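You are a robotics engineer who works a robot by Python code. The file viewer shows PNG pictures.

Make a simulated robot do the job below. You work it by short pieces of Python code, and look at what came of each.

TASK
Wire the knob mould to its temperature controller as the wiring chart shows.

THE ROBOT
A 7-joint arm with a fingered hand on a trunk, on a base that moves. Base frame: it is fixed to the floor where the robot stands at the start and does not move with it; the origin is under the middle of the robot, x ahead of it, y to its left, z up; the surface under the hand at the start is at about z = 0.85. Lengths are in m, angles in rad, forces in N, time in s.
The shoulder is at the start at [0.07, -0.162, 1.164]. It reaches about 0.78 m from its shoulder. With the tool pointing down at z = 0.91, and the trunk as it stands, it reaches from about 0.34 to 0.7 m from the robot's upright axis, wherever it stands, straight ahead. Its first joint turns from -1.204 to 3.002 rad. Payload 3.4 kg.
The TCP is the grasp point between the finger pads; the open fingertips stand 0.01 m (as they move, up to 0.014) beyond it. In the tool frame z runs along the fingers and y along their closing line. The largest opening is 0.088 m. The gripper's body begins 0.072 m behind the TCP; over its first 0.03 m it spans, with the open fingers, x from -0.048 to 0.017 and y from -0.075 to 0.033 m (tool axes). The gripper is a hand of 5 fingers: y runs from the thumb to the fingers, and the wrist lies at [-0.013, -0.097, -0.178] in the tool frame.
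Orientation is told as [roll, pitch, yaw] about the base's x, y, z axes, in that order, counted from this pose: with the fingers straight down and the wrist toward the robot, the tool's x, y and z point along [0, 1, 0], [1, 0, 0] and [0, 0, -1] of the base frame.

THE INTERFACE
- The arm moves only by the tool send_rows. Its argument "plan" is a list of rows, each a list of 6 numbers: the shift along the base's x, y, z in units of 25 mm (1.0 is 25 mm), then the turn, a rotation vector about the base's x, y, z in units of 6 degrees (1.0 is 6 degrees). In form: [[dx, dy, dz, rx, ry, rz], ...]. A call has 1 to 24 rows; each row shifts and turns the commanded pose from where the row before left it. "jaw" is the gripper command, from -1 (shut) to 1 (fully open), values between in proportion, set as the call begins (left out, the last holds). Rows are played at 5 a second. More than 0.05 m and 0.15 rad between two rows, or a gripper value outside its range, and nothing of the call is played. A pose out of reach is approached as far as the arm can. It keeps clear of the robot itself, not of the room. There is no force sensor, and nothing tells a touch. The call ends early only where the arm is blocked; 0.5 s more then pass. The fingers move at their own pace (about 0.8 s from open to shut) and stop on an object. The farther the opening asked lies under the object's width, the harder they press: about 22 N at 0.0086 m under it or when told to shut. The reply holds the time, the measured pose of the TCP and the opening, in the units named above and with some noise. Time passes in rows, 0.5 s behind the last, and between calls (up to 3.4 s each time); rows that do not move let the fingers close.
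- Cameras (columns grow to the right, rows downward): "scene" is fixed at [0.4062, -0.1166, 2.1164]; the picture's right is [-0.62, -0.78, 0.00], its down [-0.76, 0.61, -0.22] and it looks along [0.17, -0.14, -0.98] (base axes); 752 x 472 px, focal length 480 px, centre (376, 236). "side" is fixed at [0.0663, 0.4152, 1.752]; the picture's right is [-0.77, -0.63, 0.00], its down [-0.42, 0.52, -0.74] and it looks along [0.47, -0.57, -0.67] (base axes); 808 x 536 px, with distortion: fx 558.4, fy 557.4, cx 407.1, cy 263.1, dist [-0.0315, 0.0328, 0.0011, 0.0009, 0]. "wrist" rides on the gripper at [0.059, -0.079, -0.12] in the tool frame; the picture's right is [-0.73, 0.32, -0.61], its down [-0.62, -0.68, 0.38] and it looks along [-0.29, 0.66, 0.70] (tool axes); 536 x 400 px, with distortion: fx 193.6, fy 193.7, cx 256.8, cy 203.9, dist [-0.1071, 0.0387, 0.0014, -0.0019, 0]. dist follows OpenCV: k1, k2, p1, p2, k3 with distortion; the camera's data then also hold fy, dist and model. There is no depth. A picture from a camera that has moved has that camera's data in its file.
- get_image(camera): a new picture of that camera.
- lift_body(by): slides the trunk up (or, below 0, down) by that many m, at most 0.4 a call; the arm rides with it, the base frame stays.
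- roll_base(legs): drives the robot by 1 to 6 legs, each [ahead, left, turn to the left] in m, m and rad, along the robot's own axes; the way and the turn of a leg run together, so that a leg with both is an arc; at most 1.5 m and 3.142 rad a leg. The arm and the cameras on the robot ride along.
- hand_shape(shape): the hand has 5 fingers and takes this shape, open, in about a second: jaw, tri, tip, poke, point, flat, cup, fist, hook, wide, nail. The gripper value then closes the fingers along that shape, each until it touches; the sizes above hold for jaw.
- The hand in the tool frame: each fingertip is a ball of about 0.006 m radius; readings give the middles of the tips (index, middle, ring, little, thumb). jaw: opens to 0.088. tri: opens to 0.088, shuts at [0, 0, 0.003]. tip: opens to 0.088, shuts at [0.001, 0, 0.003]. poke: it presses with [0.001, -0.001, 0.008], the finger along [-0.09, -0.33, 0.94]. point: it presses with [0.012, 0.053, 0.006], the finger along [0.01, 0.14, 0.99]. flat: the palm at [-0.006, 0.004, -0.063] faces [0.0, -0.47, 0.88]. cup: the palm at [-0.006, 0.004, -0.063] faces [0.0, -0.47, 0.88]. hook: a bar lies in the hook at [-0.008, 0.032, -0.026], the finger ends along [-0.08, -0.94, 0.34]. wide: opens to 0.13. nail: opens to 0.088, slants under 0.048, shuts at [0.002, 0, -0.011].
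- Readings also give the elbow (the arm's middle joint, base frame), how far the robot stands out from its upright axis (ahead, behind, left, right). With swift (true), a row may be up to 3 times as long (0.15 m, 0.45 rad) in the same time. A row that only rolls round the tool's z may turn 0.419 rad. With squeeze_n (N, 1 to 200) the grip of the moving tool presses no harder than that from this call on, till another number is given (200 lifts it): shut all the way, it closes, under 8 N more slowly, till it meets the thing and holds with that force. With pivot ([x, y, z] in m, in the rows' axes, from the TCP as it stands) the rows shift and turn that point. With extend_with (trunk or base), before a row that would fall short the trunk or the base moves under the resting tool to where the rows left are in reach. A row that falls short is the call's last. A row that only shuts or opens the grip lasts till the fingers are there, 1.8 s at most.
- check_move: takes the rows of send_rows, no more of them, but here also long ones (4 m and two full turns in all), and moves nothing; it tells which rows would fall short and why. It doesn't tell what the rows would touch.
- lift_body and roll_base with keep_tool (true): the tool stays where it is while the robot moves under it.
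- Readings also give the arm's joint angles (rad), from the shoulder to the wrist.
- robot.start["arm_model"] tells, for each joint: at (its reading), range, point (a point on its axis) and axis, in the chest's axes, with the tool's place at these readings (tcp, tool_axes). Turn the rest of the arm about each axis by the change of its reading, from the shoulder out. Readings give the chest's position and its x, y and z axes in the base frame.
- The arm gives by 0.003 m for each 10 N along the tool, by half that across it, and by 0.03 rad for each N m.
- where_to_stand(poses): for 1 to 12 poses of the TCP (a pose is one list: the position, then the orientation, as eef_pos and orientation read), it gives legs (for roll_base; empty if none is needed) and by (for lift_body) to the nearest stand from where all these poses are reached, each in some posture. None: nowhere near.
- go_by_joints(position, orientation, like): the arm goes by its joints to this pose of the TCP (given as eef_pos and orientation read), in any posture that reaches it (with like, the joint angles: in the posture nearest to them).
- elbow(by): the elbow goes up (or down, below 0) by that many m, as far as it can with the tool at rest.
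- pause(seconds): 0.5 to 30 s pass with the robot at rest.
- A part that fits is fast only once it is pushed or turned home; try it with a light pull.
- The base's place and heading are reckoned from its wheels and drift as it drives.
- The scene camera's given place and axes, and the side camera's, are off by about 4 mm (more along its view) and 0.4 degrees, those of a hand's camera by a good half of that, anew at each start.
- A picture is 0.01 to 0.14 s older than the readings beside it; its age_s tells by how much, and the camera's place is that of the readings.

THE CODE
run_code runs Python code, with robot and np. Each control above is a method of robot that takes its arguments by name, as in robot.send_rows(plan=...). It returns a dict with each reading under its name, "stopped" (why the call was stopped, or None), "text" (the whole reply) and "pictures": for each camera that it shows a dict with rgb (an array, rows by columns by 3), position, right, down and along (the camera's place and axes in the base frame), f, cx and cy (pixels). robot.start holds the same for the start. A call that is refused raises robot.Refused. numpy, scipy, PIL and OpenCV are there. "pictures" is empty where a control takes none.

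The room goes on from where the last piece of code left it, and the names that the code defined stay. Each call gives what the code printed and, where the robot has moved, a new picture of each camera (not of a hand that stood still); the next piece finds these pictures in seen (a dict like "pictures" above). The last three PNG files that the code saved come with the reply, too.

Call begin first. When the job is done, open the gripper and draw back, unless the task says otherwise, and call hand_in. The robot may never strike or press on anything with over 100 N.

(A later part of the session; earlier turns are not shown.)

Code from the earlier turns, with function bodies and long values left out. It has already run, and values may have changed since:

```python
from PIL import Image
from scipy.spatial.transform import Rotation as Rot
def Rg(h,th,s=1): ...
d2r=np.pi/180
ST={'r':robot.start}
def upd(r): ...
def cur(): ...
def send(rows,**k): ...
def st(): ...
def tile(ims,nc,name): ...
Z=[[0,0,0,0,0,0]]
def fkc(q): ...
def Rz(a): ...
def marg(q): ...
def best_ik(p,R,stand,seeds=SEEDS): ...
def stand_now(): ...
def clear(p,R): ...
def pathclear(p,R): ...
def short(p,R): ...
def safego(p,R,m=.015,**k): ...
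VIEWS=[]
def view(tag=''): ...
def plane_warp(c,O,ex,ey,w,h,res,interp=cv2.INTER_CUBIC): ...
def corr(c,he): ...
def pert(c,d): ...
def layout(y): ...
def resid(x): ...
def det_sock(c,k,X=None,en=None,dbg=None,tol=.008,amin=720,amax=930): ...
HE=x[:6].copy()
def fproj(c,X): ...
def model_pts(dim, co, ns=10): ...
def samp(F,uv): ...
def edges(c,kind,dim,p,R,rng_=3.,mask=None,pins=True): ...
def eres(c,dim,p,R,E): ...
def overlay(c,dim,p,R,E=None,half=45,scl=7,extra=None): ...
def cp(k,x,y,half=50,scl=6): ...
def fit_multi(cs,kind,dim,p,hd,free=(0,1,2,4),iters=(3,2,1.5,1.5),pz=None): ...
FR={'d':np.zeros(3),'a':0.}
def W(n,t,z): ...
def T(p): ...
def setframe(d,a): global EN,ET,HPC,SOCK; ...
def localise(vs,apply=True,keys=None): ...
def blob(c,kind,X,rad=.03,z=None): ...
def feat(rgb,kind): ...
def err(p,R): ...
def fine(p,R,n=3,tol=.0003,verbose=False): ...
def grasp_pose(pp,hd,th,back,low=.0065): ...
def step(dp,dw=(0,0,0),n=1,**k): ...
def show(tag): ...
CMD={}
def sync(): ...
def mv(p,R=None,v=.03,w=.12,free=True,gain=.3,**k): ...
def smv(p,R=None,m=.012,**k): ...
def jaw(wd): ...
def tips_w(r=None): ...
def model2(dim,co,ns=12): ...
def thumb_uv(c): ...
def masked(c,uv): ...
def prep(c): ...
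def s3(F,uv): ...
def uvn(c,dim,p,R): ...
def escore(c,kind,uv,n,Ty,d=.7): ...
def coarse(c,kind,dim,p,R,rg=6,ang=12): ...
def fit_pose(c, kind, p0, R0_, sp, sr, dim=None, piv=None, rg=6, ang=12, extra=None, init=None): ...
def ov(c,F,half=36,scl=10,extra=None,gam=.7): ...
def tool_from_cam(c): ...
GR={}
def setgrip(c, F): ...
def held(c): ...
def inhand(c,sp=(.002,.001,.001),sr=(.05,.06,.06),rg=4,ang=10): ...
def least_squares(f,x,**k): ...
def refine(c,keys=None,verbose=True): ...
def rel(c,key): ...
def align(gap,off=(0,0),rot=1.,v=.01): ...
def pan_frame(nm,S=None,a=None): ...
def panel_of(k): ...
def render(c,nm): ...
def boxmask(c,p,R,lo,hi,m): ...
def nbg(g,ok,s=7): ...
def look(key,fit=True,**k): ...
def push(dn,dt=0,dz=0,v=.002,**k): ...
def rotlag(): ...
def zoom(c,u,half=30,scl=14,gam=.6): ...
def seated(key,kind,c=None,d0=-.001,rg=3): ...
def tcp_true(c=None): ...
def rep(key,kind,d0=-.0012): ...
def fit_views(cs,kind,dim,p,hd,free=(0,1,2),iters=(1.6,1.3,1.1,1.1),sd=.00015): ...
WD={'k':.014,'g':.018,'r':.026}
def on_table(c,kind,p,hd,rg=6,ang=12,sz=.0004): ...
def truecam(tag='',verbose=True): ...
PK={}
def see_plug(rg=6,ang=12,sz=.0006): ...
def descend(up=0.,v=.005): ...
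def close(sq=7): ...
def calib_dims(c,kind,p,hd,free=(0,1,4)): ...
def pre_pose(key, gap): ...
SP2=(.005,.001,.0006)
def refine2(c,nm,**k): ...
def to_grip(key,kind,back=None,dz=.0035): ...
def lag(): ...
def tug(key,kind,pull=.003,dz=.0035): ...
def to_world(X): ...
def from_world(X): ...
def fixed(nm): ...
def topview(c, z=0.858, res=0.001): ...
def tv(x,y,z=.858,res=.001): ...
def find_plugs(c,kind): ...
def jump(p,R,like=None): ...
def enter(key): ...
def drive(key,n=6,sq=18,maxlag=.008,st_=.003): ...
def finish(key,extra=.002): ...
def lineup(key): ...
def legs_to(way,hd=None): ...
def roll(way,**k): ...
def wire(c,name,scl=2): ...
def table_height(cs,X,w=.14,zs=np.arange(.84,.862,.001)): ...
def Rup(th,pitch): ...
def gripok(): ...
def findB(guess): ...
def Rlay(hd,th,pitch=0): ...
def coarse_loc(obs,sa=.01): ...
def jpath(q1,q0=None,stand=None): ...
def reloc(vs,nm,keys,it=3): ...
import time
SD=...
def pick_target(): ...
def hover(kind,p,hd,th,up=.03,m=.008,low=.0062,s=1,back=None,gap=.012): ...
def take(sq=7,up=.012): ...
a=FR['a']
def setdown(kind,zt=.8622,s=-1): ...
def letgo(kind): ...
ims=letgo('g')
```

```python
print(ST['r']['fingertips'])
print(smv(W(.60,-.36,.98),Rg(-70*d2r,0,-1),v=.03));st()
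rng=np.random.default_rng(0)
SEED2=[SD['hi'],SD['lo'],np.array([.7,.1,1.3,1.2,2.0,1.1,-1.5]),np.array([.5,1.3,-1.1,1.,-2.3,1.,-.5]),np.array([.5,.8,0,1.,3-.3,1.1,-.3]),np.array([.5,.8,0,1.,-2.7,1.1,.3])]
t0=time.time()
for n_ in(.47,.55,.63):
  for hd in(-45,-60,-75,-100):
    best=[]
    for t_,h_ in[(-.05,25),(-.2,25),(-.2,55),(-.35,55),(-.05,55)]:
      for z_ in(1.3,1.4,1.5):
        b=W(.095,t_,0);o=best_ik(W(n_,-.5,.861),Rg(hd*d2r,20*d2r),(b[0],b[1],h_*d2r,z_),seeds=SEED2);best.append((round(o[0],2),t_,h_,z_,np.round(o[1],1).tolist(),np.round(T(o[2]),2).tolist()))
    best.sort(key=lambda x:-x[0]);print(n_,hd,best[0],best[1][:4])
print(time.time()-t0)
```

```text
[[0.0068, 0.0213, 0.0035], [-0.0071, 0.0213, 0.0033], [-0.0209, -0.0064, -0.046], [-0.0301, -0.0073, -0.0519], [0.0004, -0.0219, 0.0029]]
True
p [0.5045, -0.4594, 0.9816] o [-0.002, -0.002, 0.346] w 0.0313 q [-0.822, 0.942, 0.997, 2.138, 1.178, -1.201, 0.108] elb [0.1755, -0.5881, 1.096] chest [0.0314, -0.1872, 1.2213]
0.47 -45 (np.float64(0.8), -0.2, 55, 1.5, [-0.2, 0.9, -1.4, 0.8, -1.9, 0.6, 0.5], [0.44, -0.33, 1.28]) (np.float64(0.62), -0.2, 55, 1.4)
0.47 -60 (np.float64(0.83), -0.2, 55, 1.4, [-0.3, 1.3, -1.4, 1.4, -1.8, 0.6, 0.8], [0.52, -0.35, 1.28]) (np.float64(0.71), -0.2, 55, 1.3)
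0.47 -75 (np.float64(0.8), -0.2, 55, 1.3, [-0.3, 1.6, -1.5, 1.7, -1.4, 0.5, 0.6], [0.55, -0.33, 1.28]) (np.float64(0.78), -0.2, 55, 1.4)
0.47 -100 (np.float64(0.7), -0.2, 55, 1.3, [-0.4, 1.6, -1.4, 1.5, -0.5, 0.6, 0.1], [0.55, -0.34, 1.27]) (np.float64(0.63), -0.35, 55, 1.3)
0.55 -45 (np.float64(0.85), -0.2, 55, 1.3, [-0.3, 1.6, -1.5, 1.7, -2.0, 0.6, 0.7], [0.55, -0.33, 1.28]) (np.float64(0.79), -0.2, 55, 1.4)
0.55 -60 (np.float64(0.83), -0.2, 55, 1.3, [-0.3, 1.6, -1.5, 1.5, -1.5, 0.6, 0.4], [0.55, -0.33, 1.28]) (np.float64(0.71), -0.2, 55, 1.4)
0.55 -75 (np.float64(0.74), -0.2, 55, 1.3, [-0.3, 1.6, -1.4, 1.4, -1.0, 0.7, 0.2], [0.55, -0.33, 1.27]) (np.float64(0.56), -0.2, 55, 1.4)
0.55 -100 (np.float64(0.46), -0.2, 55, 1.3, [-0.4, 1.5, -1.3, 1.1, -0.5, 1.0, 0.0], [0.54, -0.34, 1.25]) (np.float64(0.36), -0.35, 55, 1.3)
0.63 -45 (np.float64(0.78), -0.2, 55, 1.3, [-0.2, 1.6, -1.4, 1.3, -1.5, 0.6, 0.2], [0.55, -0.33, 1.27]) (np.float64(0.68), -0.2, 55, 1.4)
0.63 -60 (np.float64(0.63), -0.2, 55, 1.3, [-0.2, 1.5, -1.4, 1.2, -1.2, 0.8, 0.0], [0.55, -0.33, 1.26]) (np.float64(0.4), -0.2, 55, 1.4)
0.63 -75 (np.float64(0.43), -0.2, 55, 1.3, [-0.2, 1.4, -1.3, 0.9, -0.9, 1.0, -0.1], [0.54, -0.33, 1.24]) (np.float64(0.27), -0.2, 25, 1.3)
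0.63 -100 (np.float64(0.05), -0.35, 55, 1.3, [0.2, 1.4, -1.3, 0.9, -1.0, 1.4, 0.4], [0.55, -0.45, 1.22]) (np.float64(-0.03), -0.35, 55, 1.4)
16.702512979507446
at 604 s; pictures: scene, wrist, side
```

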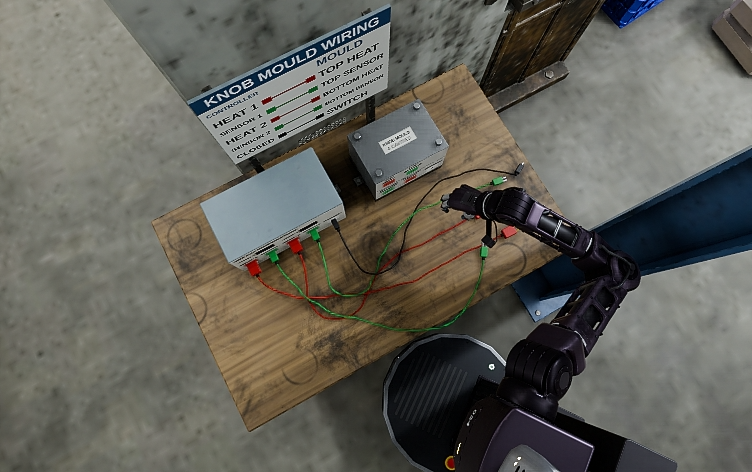

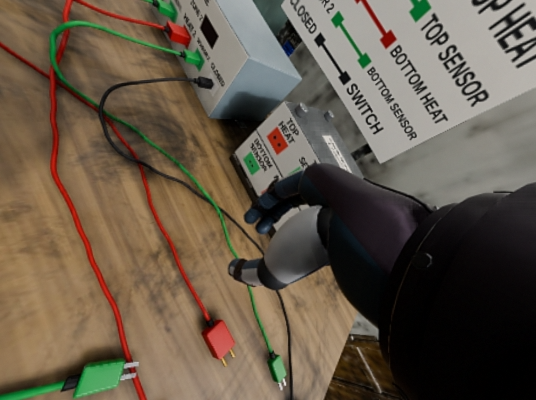

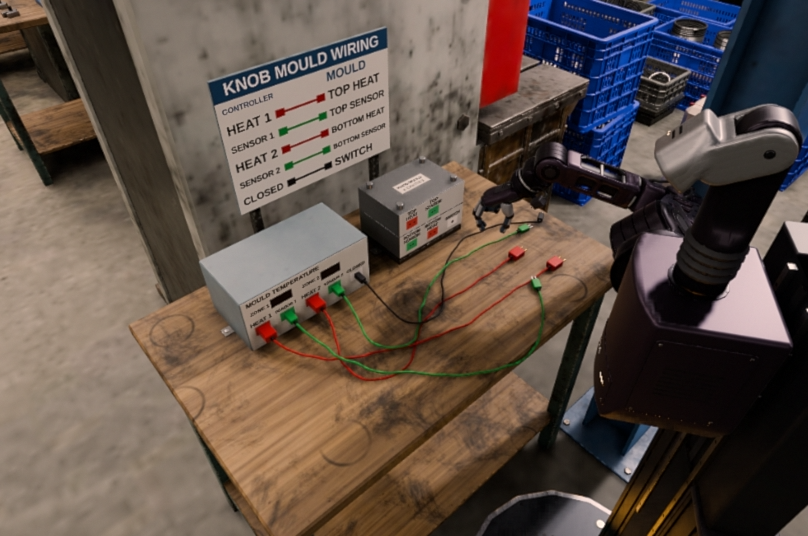

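```python
a=FR['a']
PS3={'r1':(W(.588,-.445,.862),Rg(-98*d2r+a,25*d2r)),'r2':(W(.505,-.49,.862),Rg(-97*d2r+a,25*d2r)),'k':(W(.643,-.607,.861),Rg(-65*d2r+a,22*d2r)),'g':(W(.643,-.537,.861),Rg(-100*d2r+a,18*d2r)),'g2':(W(.58,-.55,.861),Rg(-100*d2r+a,18*d2r)),'A':(W(.49,-.405,.861),Rg(-48*d2r+a,18*d2r)),
'BS':(W(.733,-.255,.898),Rg(HPC,18*d2r)),'BH':(W(.73,-.323,.898),Rg(HPC,25*d2r)),'SW':(W(.733,-.391,.898),Rg(HPC,23*d2r)),'TH':(W(.73,-.255,.963),Rg(HPC,25*d2r)),'TS':(W(.733,-.323,.963),Rg(HPC,18*d2r))}
S3=[np.array([-.3,1.6,-1.4,1.4,-1.2,.7,.2]),np.array([0,1.4,-1.3,1.2,-2.2,.7,.3])]
res=[]
for t_ in(-.08,-.15,-.22,-.3):
  for h_ in(45,60,75):
    for z_ in(1.25,1.33):
        b=W(.095,t_,0);s=(b[0],b[1],h_*d2r,z_);o={k:best_ik(p,R,s,seeds=S3) for k,(p,R) in PS3.items()}
        print(t_,h_,z_,' '.join(f"{k}:{v[0]:.2f}" for k,v in o.items()));res.append((t_,h_,z_,o))
```

```text
-0.08 45 1.25 r1:0.20 r2:0.59 k:-0.04 g:-0.06 g2:-0.03 A:0.55 BS:0.29 BH:0.57 SW:0.72 TH:0.46 TS:0.57
-0.08 45 1.33 r1:0.03 r2:0.49 k:-0.07 g:-0.09 g2:-0.06 A:0.68 BS:0.31 BH:0.53 SW:0.66 TH:0.28 TS:0.54
-0.08 60 1.25 r1:0.27 r2:0.59 k:-0.06 g:-0.08 g2:-0.05 A:0.42 BS:0.73 BH:0.60 SW:0.56 TH:0.53 TS:0.57
-0.08 60 1.33 r1:-0.03 r2:0.44 k:-0.09 g:-0.11 g2:-0.08 A:0.70 BS:0.72 BH:0.63 SW:0.81 TH:0.70 TS:0.80
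-0.08 75 1.25 r1:-0.02 r2:0.24 k:-0.09 g:-0.10 g2:-0.08 A:0.60 BS:0.78 BH:0.62 SW:0.54 TH:0.60 TS:0.60
-0.08 75 1.33 r1:-0.05 r2:-0.02 k:-0.12 g:-0.13 g2:-0.11 A:0.60 BS:0.81 BH:0.47 SW:0.58 TH:0.54 TS:0.71
-0.15 45 1.25 r1:0.15 r2:0.56 k:0.47 g:-0.06 g2:0.15 A:0.43 BS:-0.01 BH:0.30 SW:0.56 TH:0.36 TS:0.45
-0.15 45 1.33 r1:0.15 r2:0.49 k:-0.04 g:-0.06 g2:-0.02 A:0.44 BS:0.14 BH:0.30 SW:0.53 TH:0.01 TS:0.25
-0.15 60 1.25 r1:0.39 r2:0.73 k:-0.01 g:-0.06 g2:-0.01 A:0.50 BS:0.54 BH:0.72 SW:0.72 TH:0.53 TS:0.53
-0.15 60 1.33 r1:0.23 r2:0.64 k:-0.05 g:-0.07 g2:-0.04 A:0.76 BS:0.47 BH:0.67 SW:0.74 TH:0.49 TS:0.76
-0.15 75 1.25 r1:0.26 r2:0.45 k:-0.05 g:-0.07 g2:-0.04 A:-0.04 BS:0.74 BH:0.54 SW:0.62 TH:0.55 TS:0.64
-0.15 75 1.33 r1:-0.02 r2:0.40 k:-0.08 g:-0.10 g2:-0.07 A:0.59 BS:0.93 BH:0.71 SW:0.62 TH:0.79 TS:0.80
-0.22 45 1.25 r1:0.04 r2:0.45 k:0.45 g:-0.03 g2:0.23 A:0.22 BS:-0.03 BH:-0.01 SW:0.29 TH:0.29 TS:0.37
-0.22 45 1.33 r1:0.12 r2:0.41 k:0.38 g:-0.04 g2:0.15 A:0.22 BS:0.08 BH:0.13 SW:0.30 TH:-0.03 TS:0.00
-0.22 60 1.25 r1:0.38 r2:0.75 k:0.65 g:-0.06 g2:0.29 A:0.39 BS:0.27 BH:0.51 SW:0.72 TH:0.43 TS:0.54
-0.22 60 1.33 r1:0.30 r2:0.68 k:-0.02 g:-0.05 g2:-0.01 A:0.62 BS:0.24 BH:0.44 SW:0.69 TH:0.21 TS:0.51
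-0.22 75 1.25 r1:0.39 r2:0.64 k:-0.01 g:-0.04 g2:-0.02 A:0.48 BS:0.72 BH:0.74 SW:0.71 TH:0.53 TS:0.55
-0.22 75 1.33 r1:0.26 r2:0.56 k:-0.05 g:-0.07 g2:-0.03 A:0.74 BS:0.68 BH:0.85 SW:0.81 TH:0.70 TS:0.79
-0.3 45 1.25 r1:-0.03 r2:0.27 k:0.28 g:-0.03 g2:0.19 A:-0.03 BS:0.00 BH:-0.04 SW:-0.02 TH:0.10 TS:0.26
-0.3 45 1.33 r1:0.08 r2:0.27 k:0.31 g:-0.04 g2:0.18 A:0.09 BS:0.09 BH:0.07 SW:0.12 TH:0.00 TS:-0.01
-0.3 60 1.25 r1:0.28 r2:0.66 k:0.67 g:0.08 g2:0.41 A:0.35 BS:-0.04 BH:0.20 SW:0.48 TH:0.34 TS:0.41
-0.3 60 1.33 r1:0.24 r2:0.60 k:0.55 g:-0.02 g2:0.32 A:0.36 BS:0.09 BH:0.20 SW:0.41 TH:-0.03 TS:0.16
-0.3 75 1.25 r1:0.43 r2:0.78 k:0.56 g:-0.05 g2:0.28 A:0.39 BS:0.45 BH:0.68 SW:0.74 TH:0.53 TS:0.53
-0.3 75 1.33 r1:0.35 r2:0.72 k:-0.01 g:-0.04 g2:0.11 A:0.66 BS:0.39 BH:0.60 SW:0.85 TH:0.42 TS:0.69
at 604 s; pictures: none, as the robot has not moved
```

```python
fp=find_plugs(fixed('scene'),'g');X,ax=min(fp,key=lambda f:np.linalg.norm(T(f[0])[:2]-[.643,-.54]))
hd=ax if np.sin(ax)<0 else ax-np.pi;hd=(hd+np.pi)%(2*np.pi)-np.pi+FR['a']*0;print(T(X),hd/d2r)
X=X+Rz(hd)@[.014,0,0]
print(smv(W(.64,-.52,.94),Rg(hd,0,-1),v=.03));print(hover('g',X,hd,0,up=.028,s=-1,back=.0145,gap=.012,low=.0075));st()
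ims=[see_plug(rg=8,sz=.0003)];descend(.009);ims.append(see_plug(sz=.0003));tile(ims,2,'a.png')
```

```text
g n,t [ 0.746 -0.029] axis 167 area 660
g n,t [0.745 0.095] axis 168 area 657
g n,t [ 0.641 -0.539] axis 75 area 472
g n,t [ 0.489 -0.404] axis 137 area 458
[ 0.6407 -0.5395  0.8578] -104.57166195293122
True
True
p [0.5111, -0.6435, 0.8925] o [0.003, 0.002, -0.256] w 0.0313 q [-0.749, 0.826, 0.958, 1.613, 0.955, -1.004, 0.166] elb [0.1562, -0.5722, 1.0687] chest [0.0319, -0.1889, 1.2188]
cam by mould [-0.9  0.3  0.9] plug [ 0.638  -0.5549  0.8578] hd -110.9 rel [ 16.7  -1.2 -35.5] dh -6.2 dz -0.0 n 42 rms 0.28
cam by mould [ 0.2 -0.4  0.5] plug [ 0.6382 -0.5541  0.8576] hd -110.6 rel [ 14.9  -0.3 -12.4] dh 0.1 dz -0.2 n 47 rms 0.31
at 609 s; pictures: scene, wrist, side, a.png
```

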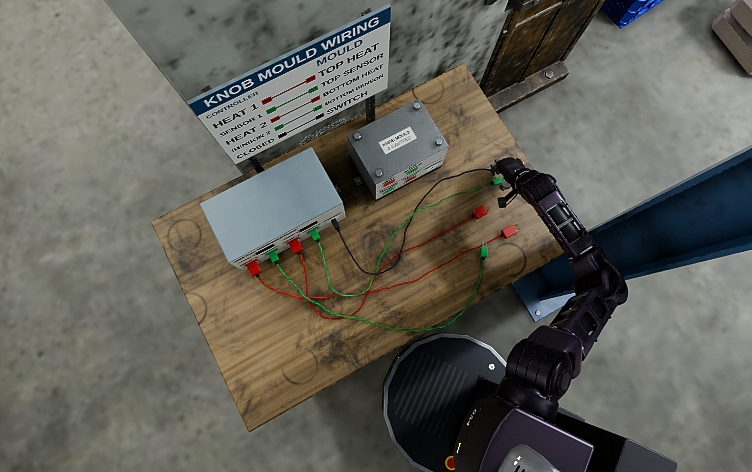

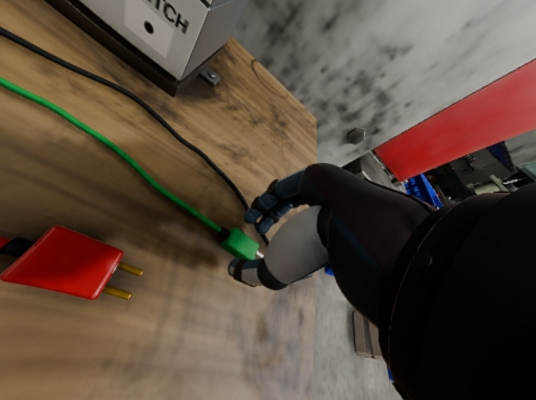

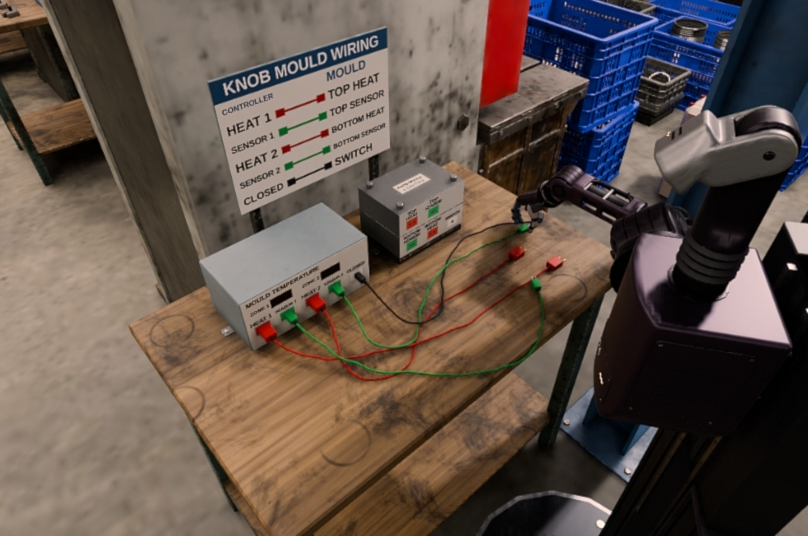

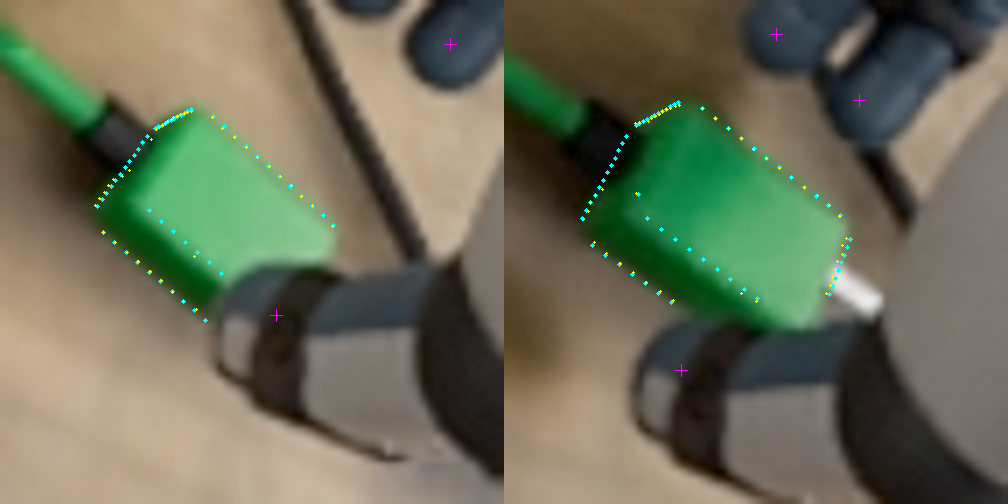

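```python
a=FR['a']
for h_ in(58,64,70):
  for z_ in(1.2,1.25):
    b=W(.095,-.30,0);s=(b[0],b[1],h_*d2r,z_);print(h_,z_,[round(best_ik(p,R,s,seeds=S3)[0],2) for p,R in[(W(.60,-.54,.861),Rg(-95*d2r+a,18*d2r)),(W(.60,-.54,.861),Rg(-100*d2r+a,18*d2r)),(W(.60,-.54,.90),Rg(-95*d2r+a,18*d2r)),PS3['BS']]])
send(Z*3,jaw=jaw(WD['g']+.008))
ims=take(sq=8,up=.006)
print(smv(W(.598,-.538,.869),Rg(-92*d2r+a,0,-1),v=.006,w=.04,m=.003));gripok()
tile(ims,2,'a.png');Image.fromarray(topview(fixed('side')).astype(np.uint8)).save('top2.png')
```

```text
58 1.2 [np.float64(0.37), np.float64(0.32), np.float64(0.36), np.float64(0.32)]
58 1.25 [np.float64(0.36), np.float64(0.31), np.float64(0.37), np.float64(-0.05)]
64 1.2 [np.float64(0.4), np.float64(0.33), np.float64(0.38), np.float64(0.35)]
64 1.25 [np.float64(0.39), np.float64(0.32), np.float64(0.4), np.float64(-0.0)]
70 1.2 [np.float64(0.37), np.float64(0.29), np.float64(0.36), np.float64(0.41)]
70 1.25 [np.float64(0.36), np.float64(0.27), np.float64(0.37), np.float64(0.29)]
cam by mould [1.5 0.7 1.3] plug [ 0.6389 -0.554   0.8576] hd -110.8 rel [13.6 -1.6 -6.1] dh -0.0 dz -0.2 n 59 rms 0.35
cam by mould [1.5 0.7 1.4] plug [ 0.6394 -0.5539  0.8576] hd -106.4 rel [13.3 -2.1 -6. ] dh 4.3 dz -0.2 n 45 rms 0.37
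w 0.014 [[0.0065, 0.0096, 0.003], [-0.0075, 0.0119, 0.0028], [-0.0001, -0.0154, 0.0022]]
inhand d(mm) [ 0.5  0.2 -0.2] rpy [-0.8  1.3  0.2] sd [0.3 0.4 0.5] [1.9 1.5 1.2] n 42 rms 0.29 w 0.014 [[0.0065, 0.0096, 0.003], [-0.0075, 0.0119, 0.0028], [-0.0001, -0.0154, 0.0022]]
True
inhand d(mm) [ 0.2  0.  -0.1] rpy [-0.7  2.3  0.5] sd [0.3 0.4 0.5] [3.2 1.6 1.2] n 53 rms 0.49 w 0.014 [[0.0065, 0.0096, 0.003], [-0.0075, 0.0119, 0.0028], [-0.0001, -0.0154, 0.0022]]
[ 0.5971 -0.5373  0.8691] [-0.867, 0.728, 0.993, 1.656, 1.143, -0.918, -0.143]
at 618 s; pictures: scene, wrist, side, a.png, top2.png
```

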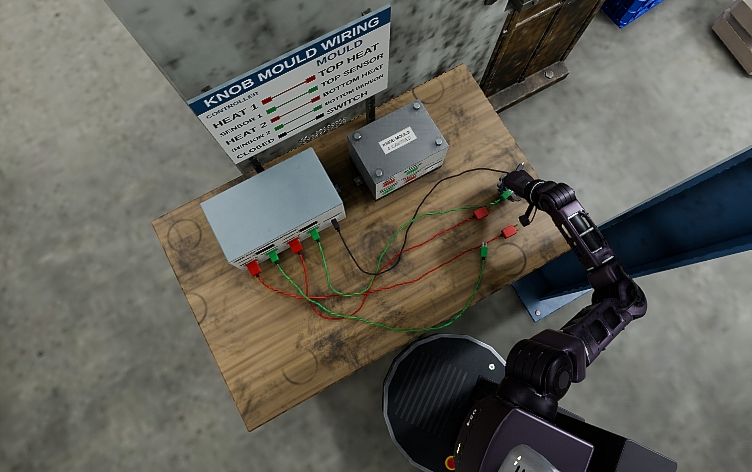

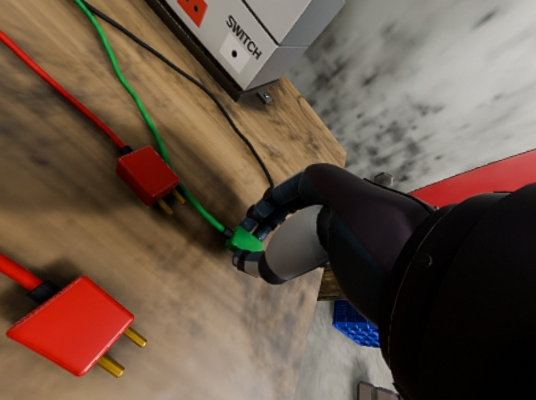

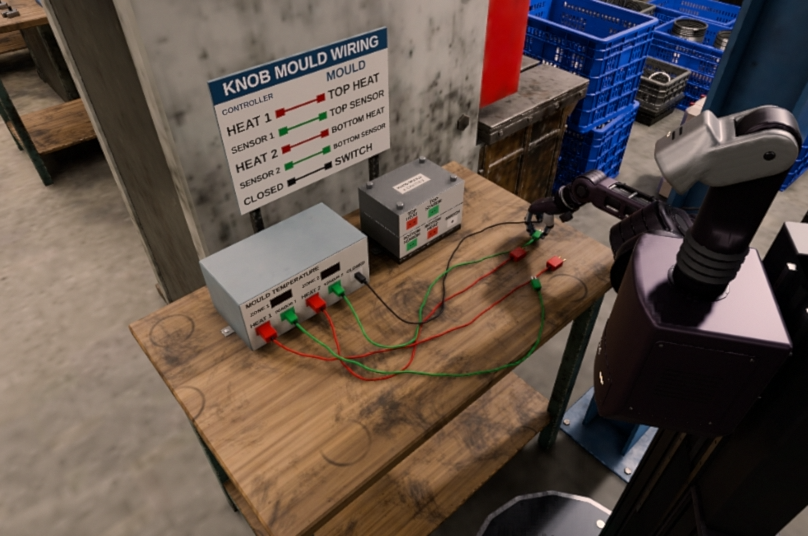

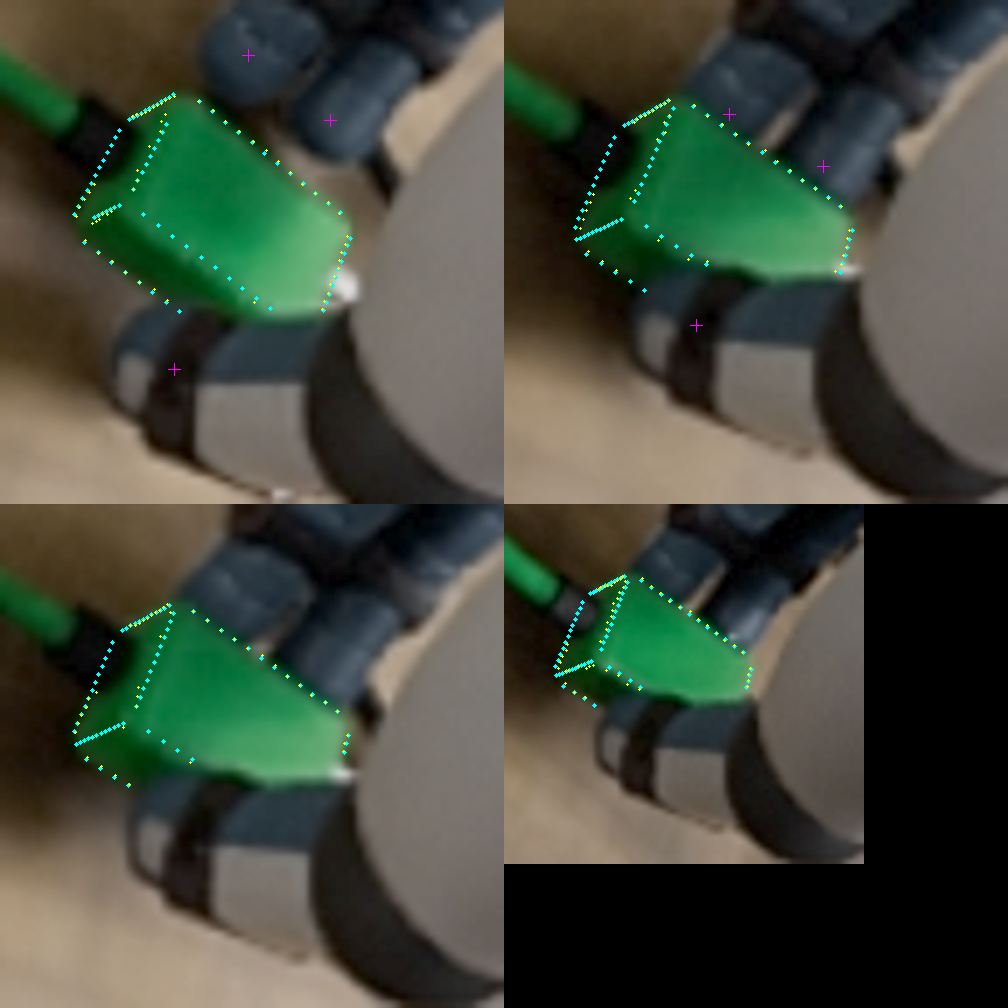

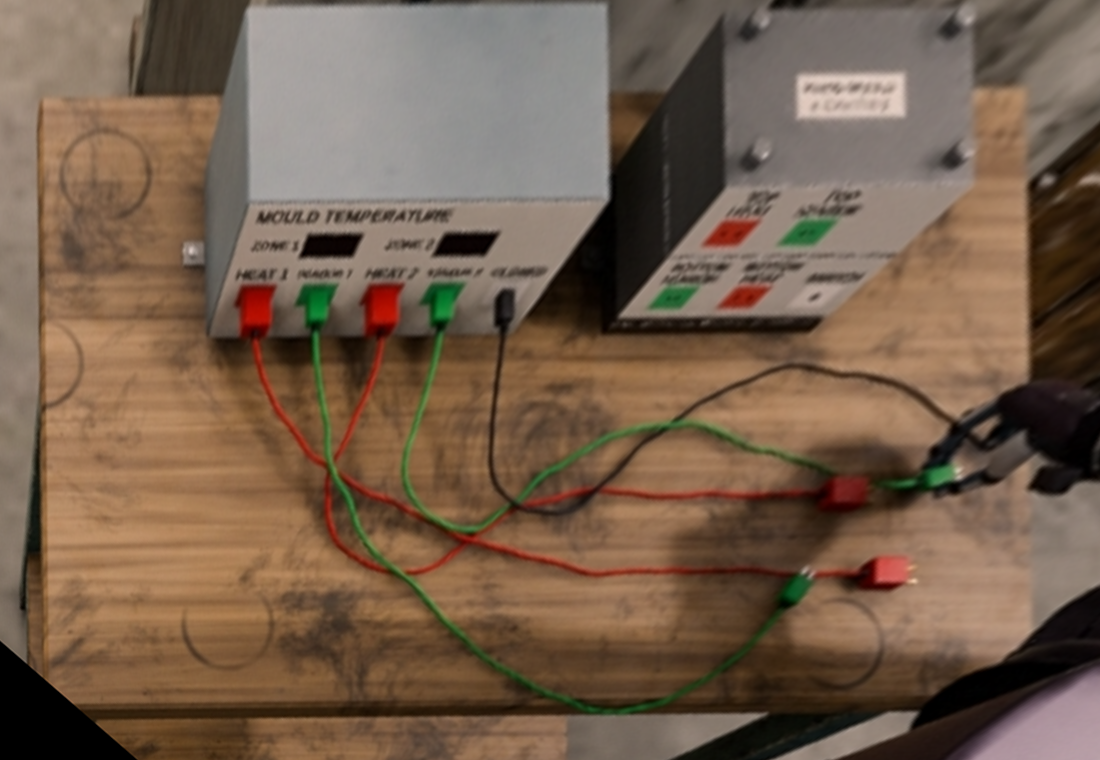

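```python
mv(W(.599,-.539,.869),Rg(-96*d2r+a,0,-1),v=.006,w=.04,free=False)
ims=setdown('g',zt=.862);ims+=letgo('g');upd(robot.pause(seconds=1));ims.append(see_plug(rg=6,ang=20).resize((432,432)));tile(ims,2,'a.png')
```

```text
inhand d(mm) [ 0.5  0.1 -0.2] rpy [-4.5  2.3  0.9] sd [0.3 0.4 0.5] [3.3 1.7 1.3] n 51 rms 0.52 w 0.014 [[0.0065, 0.0096, 0.003], [-0.0075, 0.0119, 0.0028], [-0.0001, -0.0154, 0.0022]]
inhand d(mm) [ 0.1  0.1 -0.2] rpy [-4.4 -0.3 -1. ] sd [0.3 0.4 0.5] [3.9 1.5 1.3] n 49 rms 0.36 w 0.014 [[0.0065, 0.0096, 0.003], [-0.0075, 0.0119, 0.0028], [-0.0001, -0.0154, 0.0022]]
held [ 0.598  -0.5523  0.8573] [-93.4  -0.5  -4.3] tcp [ 0.5987 -0.5392  0.8634] [ 0.3  0.2 -1.4]
cam by mould [ 0.2 -0.1  1. ] plug [ 0.5958 -0.5546  0.8578] hd -103.5 rel [15.5 -2.4 -6.7] dh -6.7 dz -0.0 n 35 rms 0.25
cam by mould [ 0.2 -0.1  1. ] plug [ 0.5958 -0.5546  0.8577] hd -103.5 rel [15.4 -2.3 -6.8] dh -6.7 dz -0.1 n 36 rms 0.32
at 625 s; pictures: scene, wrist, side, a.png
```

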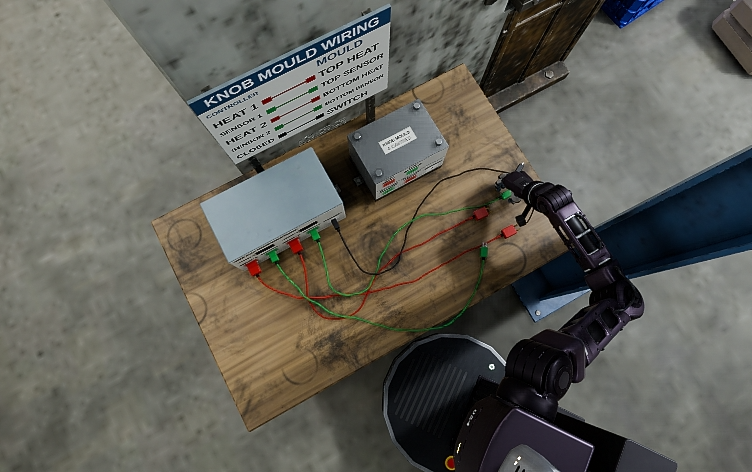

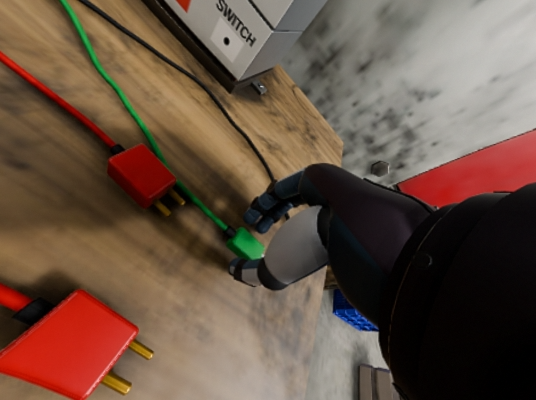

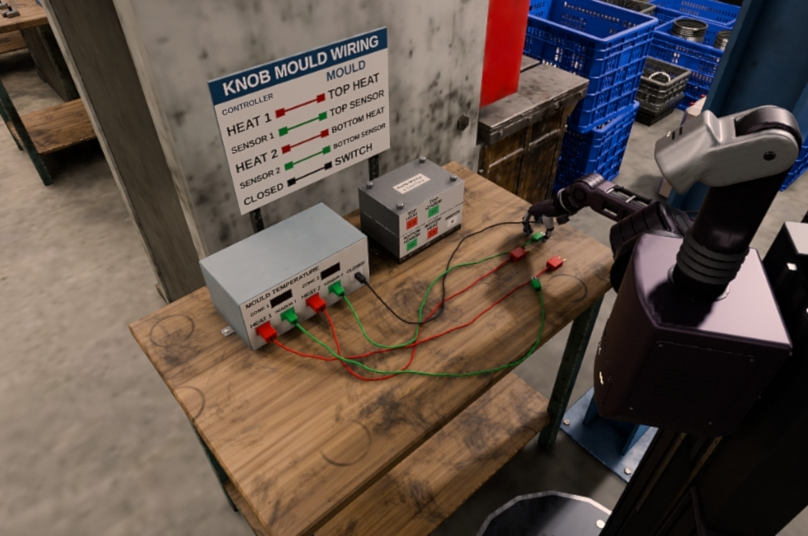

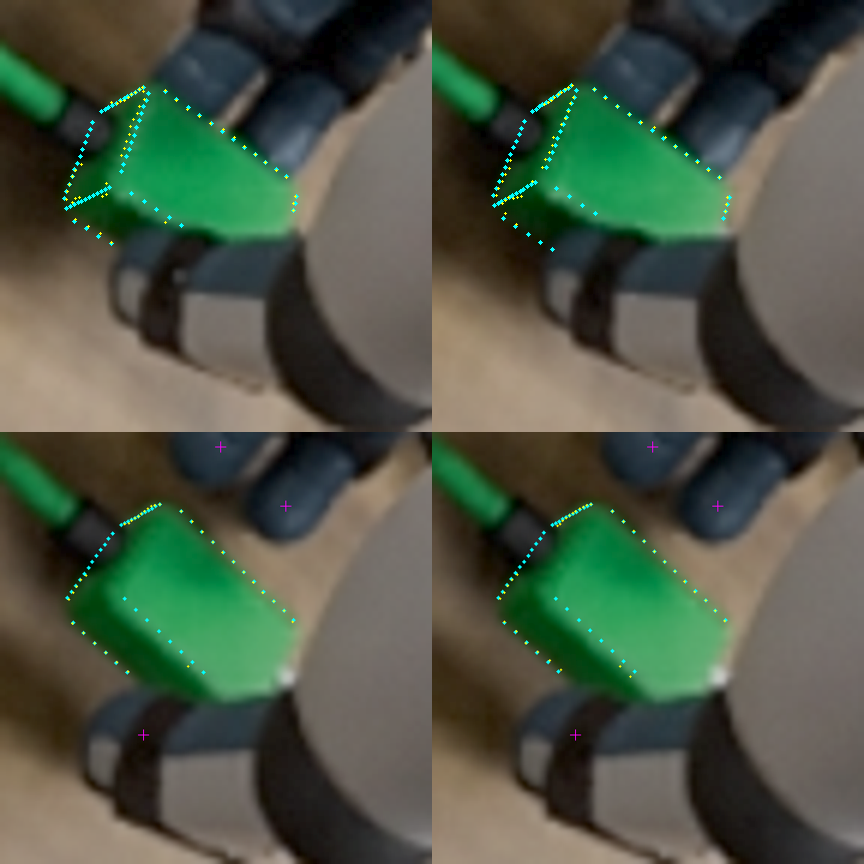

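```python
GFACE=T(PK['p']);GHD=PK['hd']-FR['a']
mv(CMD['p']+[0,0,.04],v=.01,free=False);print(smv(W(.58,-.38,1.06),Rg(-110*d2r,0,-1),v=.04));st()
r=roll([('turn',64*d2r)],keep_tool=True);print(r['stopped']);st();print(T(ST['r']['elbow']))
pj=W(.56,-.36,1.08);Rj=Rg(-50*d2r,18*d2r)
b=best_ik(pj,Rj,stand_now(),seeds=S3);print(b)
```

```text
would fall short: row 3 (row 3: joint 1, 6 at its end (1 is at the shoulder); short by 0.032 m and 0.035 rad; another posture of the arm reaches the last pose; with extend_with the robot looks for a place from which the rows are in reach)
False
p [0.4674, -0.6348, 0.9032] o [0.0, 0.005, -0.118] w 0.0304 q [-0.846, 0.717, 1.089, 1.731, 1.086, -1.045, -0.047] elb [0.1185, -0.5707, 1.0656] chest [0.0328, -0.1885, 1.2194]
[[0.0, 0.0, 0.683]] -> n,t [ 0.0857 -0.1776] hd 64.1 tcp [ 0.6001 -0.5382  0.9023]
None
p [0.4695, -0.6351, 0.9029] o [0.002, 0.001, -0.117] w 0.0304 q [-1.136, 0.18, 1.618, 1.295, 1.436, -0.993, -0.532] elb [0.1651, -0.4734, 1.0966] chest [0.0324, -0.1886, 1.2196]
[ 0.2706 -0.437   1.096 ]
(np.float64(-0.011884746539283616), array([-0.1772,  2.5656, -1.5995,  2.1512, -0.916 ,  0.6708, -0.2745]), array([ 0.3968, -0.2407,  1.4604]))
at 632 s; pictures: scene, wrist, side
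```

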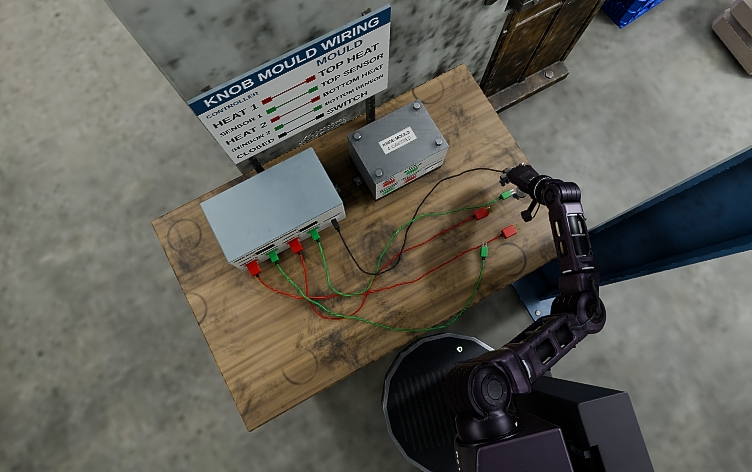

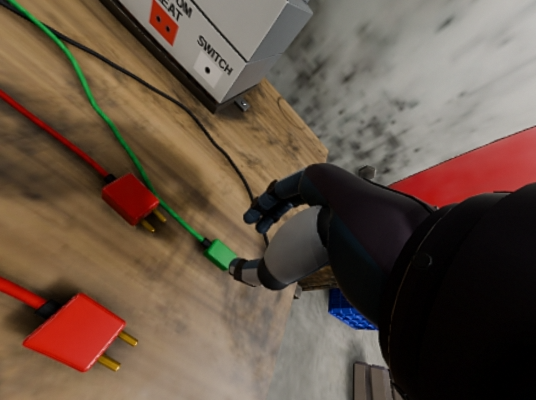

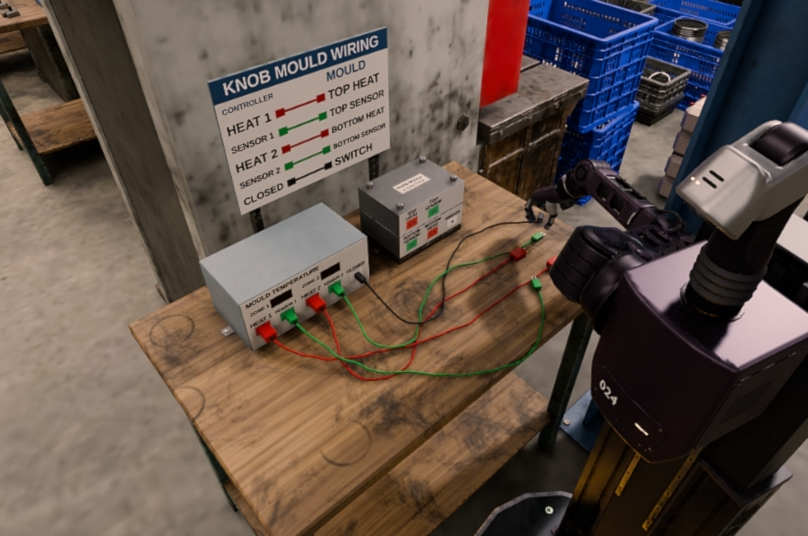

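```python
upd(robot.lift_body(by=.16));sync();st()
pj=W(.56,-.42,1.05);Rj=Rg(-45*d2r,18*d2r)
b=best_ik(pj,Rj,stand_now(),seeds=S3[:1]);print(b);jpath(b[1])
```

```text
p [0.4703, -0.6357, 1.0623] o [0.002, 0.001, -0.117] w 0.0304 q [-1.14, 0.18, 1.616, 1.295, 1.44, -0.993, -0.532] elb [0.1609, -0.4726, 1.2546] chest [0.0335, -0.1896, 1.379]
(np.float64(0.5708075276987155), array([-0.3639,  1.9417, -1.5689,  1.9425, -1.6788,  0.3466,  0.5514]), array([ 0.4883, -0.2997,  1.4599]))
0.0 [ 0.6  -0.54  1.07] elb [ 0.27 -0.44  1.26] wr [ 0.5  -0.56  1.24] (np.float64(0.1646), 10, 'pillar')
0.1 [ 0.66 -0.45  0.99] elb [ 0.33 -0.42  1.24] wr [ 0.58 -0.45  1.18] (np.float64(0.0461), 6, 'mould')
0.2 [ 0.7  -0.35  0.95] elb [ 0.38 -0.4   1.23] wr [ 0.62 -0.34  1.14] (np.float64(-0.0032), 6, 'mould')
0.3 [ 0.73 -0.24  0.93] elb [ 0.42 -0.37  1.22] wr [ 0.62 -0.24  1.1 ] (np.float64(-0.0105), 5, 'mould')
0.4 [ 0.72 -0.12  0.93] elb [ 0.46 -0.34  1.23] wr [ 0.6  -0.17  1.08] (np.float64(0.0129), 5, 'ctl')
0.5 [ 0.67 -0.04  0.92] elb [ 0.5  -0.31  1.25] wr [ 0.57 -0.13  1.07] (np.float64(0.0438), 0, 'table')
0.6 [ 0.6  -0.02  0.9 ] elb [ 0.53 -0.28  1.28] wr [ 0.54 -0.12  1.06] (np.float64(0.0265), 0, 'table')
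0.7 [ 0.54 -0.07  0.89] elb [ 0.55 -0.25  1.31] wr [ 0.53 -0.15  1.07] (np.float64(0.0138), 0, 'table')
0.8 [ 0.52 -0.17  0.9 ] elb [ 0.56 -0.23  1.36] wr [ 0.54 -0.19  1.1 ] (np.float64(0.0263), 0, 'table')
0.9 [ 0.53 -0.3   0.95] elb [ 0.56 -0.22  1.41] wr [ 0.55 -0.25  1.15] (np.float64(0.0827), 1, 'table')
1.0 [ 0.56 -0.42  1.05] elb [ 0.56 -0.21  1.46] wr [ 0.56 -0.3   1.22] (np.float64(0.1751), 2, 'mould')
at 635 s; pictures: scene, wrist, side
```

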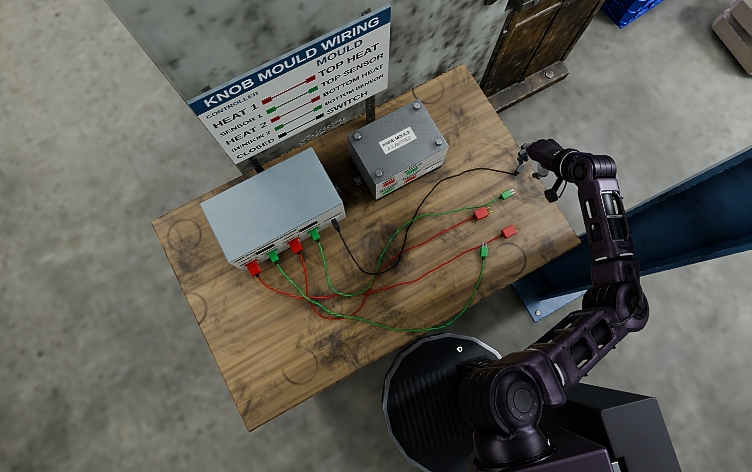

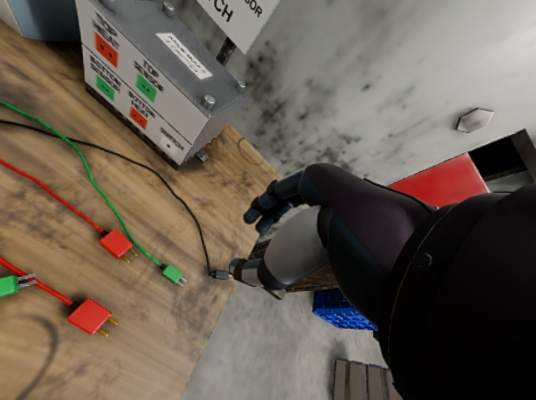

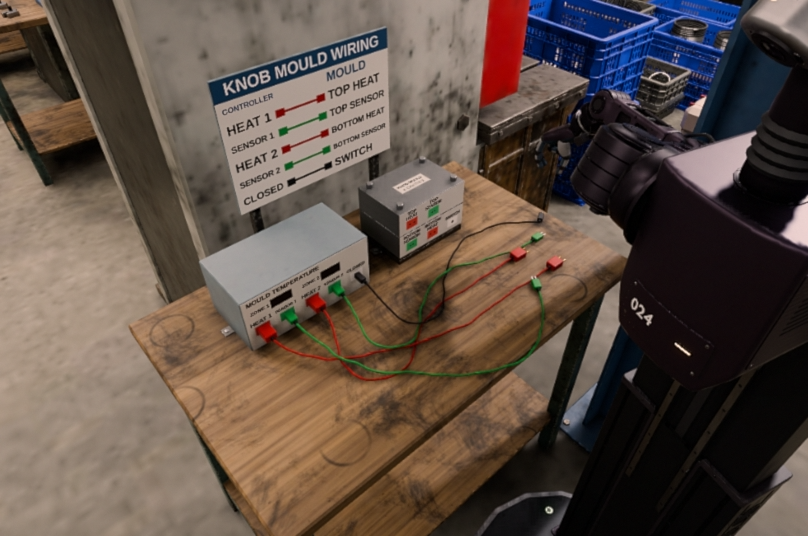

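```python
upd(robot.lift_body(by=.09));sync();st()
ok=False
for pos,hd,th in[((.56,-.42,1.14),-45,18),((.58,-.45,1.13),-10,18),((.58,-.45,1.13),20,15)]:
    pj=W(*pos);Rj=Rg(hd*d2r,th*d2r);b=best_ik(pj,Rj,stand_now(),seeds=S3[:1]);print(pos,hd,np.round(b[1],2),round(b[0],2))
    try: jump(pj,Rj,like=b[1]);ok=True;break
    except robot.Refused as e: print('refused',e)
print(T(ST['r']['elbow']))
```

```text
p [0.4705, -0.6353, 1.1363] o [0.002, 0.001, -0.117] w 0.0304 q [-1.134, 0.18, 1.618, 1.295, 1.436, -0.993, -0.534] elb [0.1619, -0.472, 1.3298] chest [0.0331, -0.1899, 1.4543]
(0.56, -0.42, 1.14) -45 [-0.37  1.99 -1.58  1.97 -1.64  0.33  0.51] 0.54
refused it found no way there; nothing moved
(0.58, -0.45, 1.13) -10 [ 0.55  2.07 -2.32  2.   -2.72  0.65  0.68] 0.14
refused it found no way there; nothing moved
(0.58, -0.45, 1.13) 20 [ 1.19  2.57 -2.42  1.99 -2.86  0.7  -0.37] -0.02
refused it found no way there; nothing moved
[ 0.2672 -0.4362  1.3292]
at 636 s; pictures: scene, wrist, side
```

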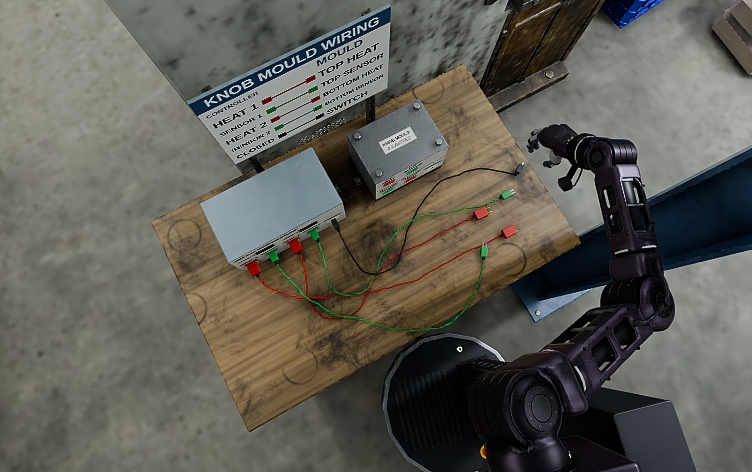

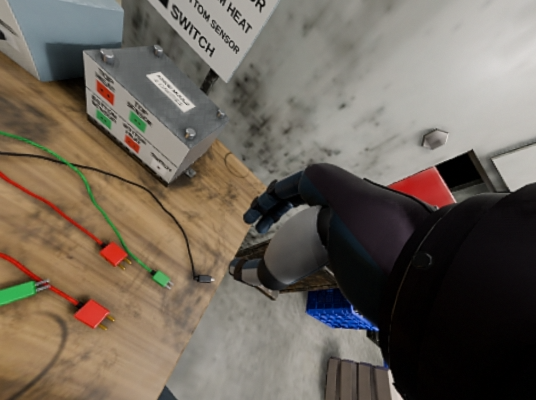

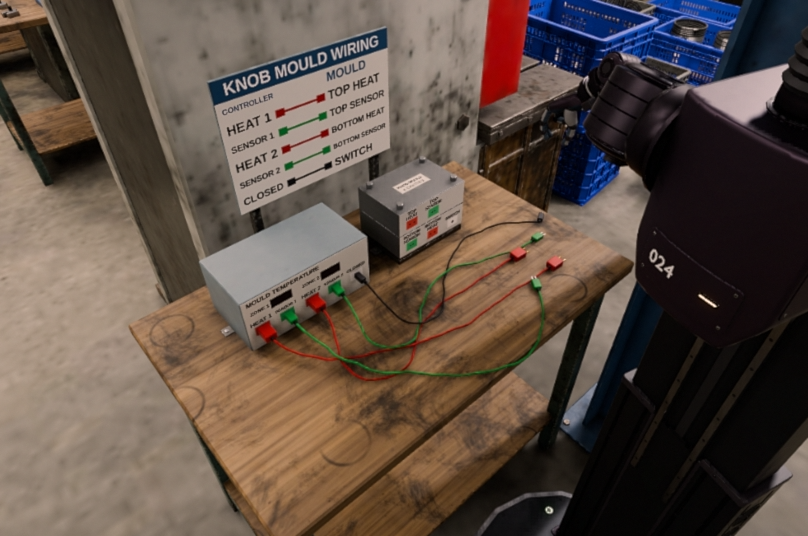

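```python
def fkw(q,stand=None):
    x,y,h,z=stand or stand_now();H=Rz(h);c=np.array([x,y,z]);p,R,pts,_=fkc(q);return H@p+c,H@R,pts@H.T+c
def plan_joint(q1,zmin=1.08,N=17):
    q0=np.array(ST['r']['joint angles']);A_=np.linspace(0,1,N);p0=fkw(q0)[0];p1=fkw(q1)[0];st_=stand_now()
    def path(x,A=A_): 
        C=x.reshape(3,7);return np.array([q0+(q1-q0)*a+sum(np.sin((k+1)*np.pi*a)*C[k] for k in range(3)) for a in A])
    def f(x):
        Q=path(x);r=[.05*x]
        for a,q in zip(A_,Q):
            p,R,pts=fkw(q,st_);r.append(1.5*(p-(p0+(p1-p0)*a)));r.append(3*np.maximum(0,.15-marg(q))*np.sin(np.pi*a));r.append([10*max(0,zmin-p[2]),.3*max(0,R[2,2]+.5)])
        return np.concatenate(r)
    s=least_squares(f,np.zeros(21),max_nfev=40);return lambda A:path(s.x,A)
pj=W(.58,-.45,1.14);Rj=Rg(-45*d2r,18*d2r);b=best_ik(pj,Rj,stand_now(),seeds=S3[:1]);JP=plan_joint(b[1])
for a_,q in zip(np.linspace(0,1,11),JP(np.linspace(0,1,11))):
    p,R,pts=fkw(q);print(round(a_,1),np.round(q,2),np.round(T(p),2),'elb',np.round(T(pts[3]),2),'wr',np.round(T(pts[5]),2),clear(p,R),np.round(R[:,2],1))
```

```text
0.0 [-1.13  0.18  1.62  1.3   1.44 -0.99 -0.53] [ 0.6  -0.54  1.14] elb [ 0.27 -0.44  1.33] wr [ 0.5  -0.56  1.32] (np.float64(0.1646), 10, 'pillar') [ 0. -0. -1.]
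0.1 [-1.07  0.53  1.58  0.52  1.67 -1.13 -0.11] [ 0.63 -0.54  1.09] elb [ 0.38 -0.42  1.33] wr [ 0.55 -0.6   1.26] (np.float64(0.1521), 0, 'mould') [ 0.1  0.6 -0.8]
0.2 [-1.04  0.82  1.27  0.15  1.79 -1.23 -0.3 ] [ 0.65 -0.5   1.08] elb [ 0.45 -0.38  1.35] wr [ 0.61 -0.57  1.26] (np.float64(0.1104), 0, 'mould') [-0.2  0.6 -0.8]
0.3 [-1.02  1.05  0.59  0.35  1.71 -1.28 -1.12] [ 0.65 -0.5   1.08] elb [ 0.5  -0.33  1.36] wr [ 0.71 -0.45  1.27] (np.float64(0.0759), 6, 'mould') [-0.6 -0.5 -0.6]
0.4 [-0.92  1.23 -0.35  0.93  1.34 -1.26 -1.96] [ 0.65 -0.52  1.08] elb [ 0.52 -0.3   1.37] wr [ 0.66 -0.33  1.15] (np.float64(0.1062), 8, 'mould') [ 0.2 -0.9 -0.3]
0.5 [-0.67  1.42 -1.29  1.56  0.73 -1.18 -2.05] [ 0.61 -0.54  1.1 ] elb [ 0.54 -0.27  1.39] wr [ 0.51 -0.37  1.15] (np.float64(0.1683), 2, 'mould') [ 0.5 -0.6 -0.6]
0.6 [-0.3   1.64 -1.99  1.93 -0.01 -1.03 -1.13] [ 0.59 -0.51  1.14] elb [ 0.55 -0.25  1.45] wr [ 0.46 -0.4   1.26] (np.float64(0.2037), 2, 'mould') [ 0.7 -0.2 -0.7]
0.7 [ 0.05  1.84 -2.32  2.01 -0.7  -0.81  0.28] [ 0.58 -0.47  1.15] elb [ 0.55 -0.26  1.52] wr [ 0.47 -0.4   1.31] (np.float64(0.2119), 1, 'mould') [ 0.8 -0.3 -0.5]
0.8 [ 0.18  1.97 -2.3   1.92 -1.17 -0.51  1.24] [ 0.58 -0.45  1.14] elb [ 0.53 -0.27  1.55] wr [ 0.51 -0.4   1.32] (np.float64(0.1994), 1, 'mould') [ 0.6 -0.5 -0.6]
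0.9 [ 0.01  1.99 -2.03  1.85 -1.35 -0.14  1.14] [ 0.6  -0.45  1.15] elb [ 0.54 -0.25  1.56] wr [ 0.56 -0.37  1.33] (np.float64(0.1873), 1, 'mould') [ 0.6 -0.5 -0.7]
1.0 [-0.37  1.94 -1.66  1.83 -1.34  0.26  0.17] [ 0.58 -0.45  1.14] elb [ 0.55 -0.21  1.53] wr [ 0.58 -0.33  1.31] (np.float64(0.1946), 2, 'mould') [ 0.2 -0.2 -1. ]
at 636 s; pictures: none, as the robot has not moved
```

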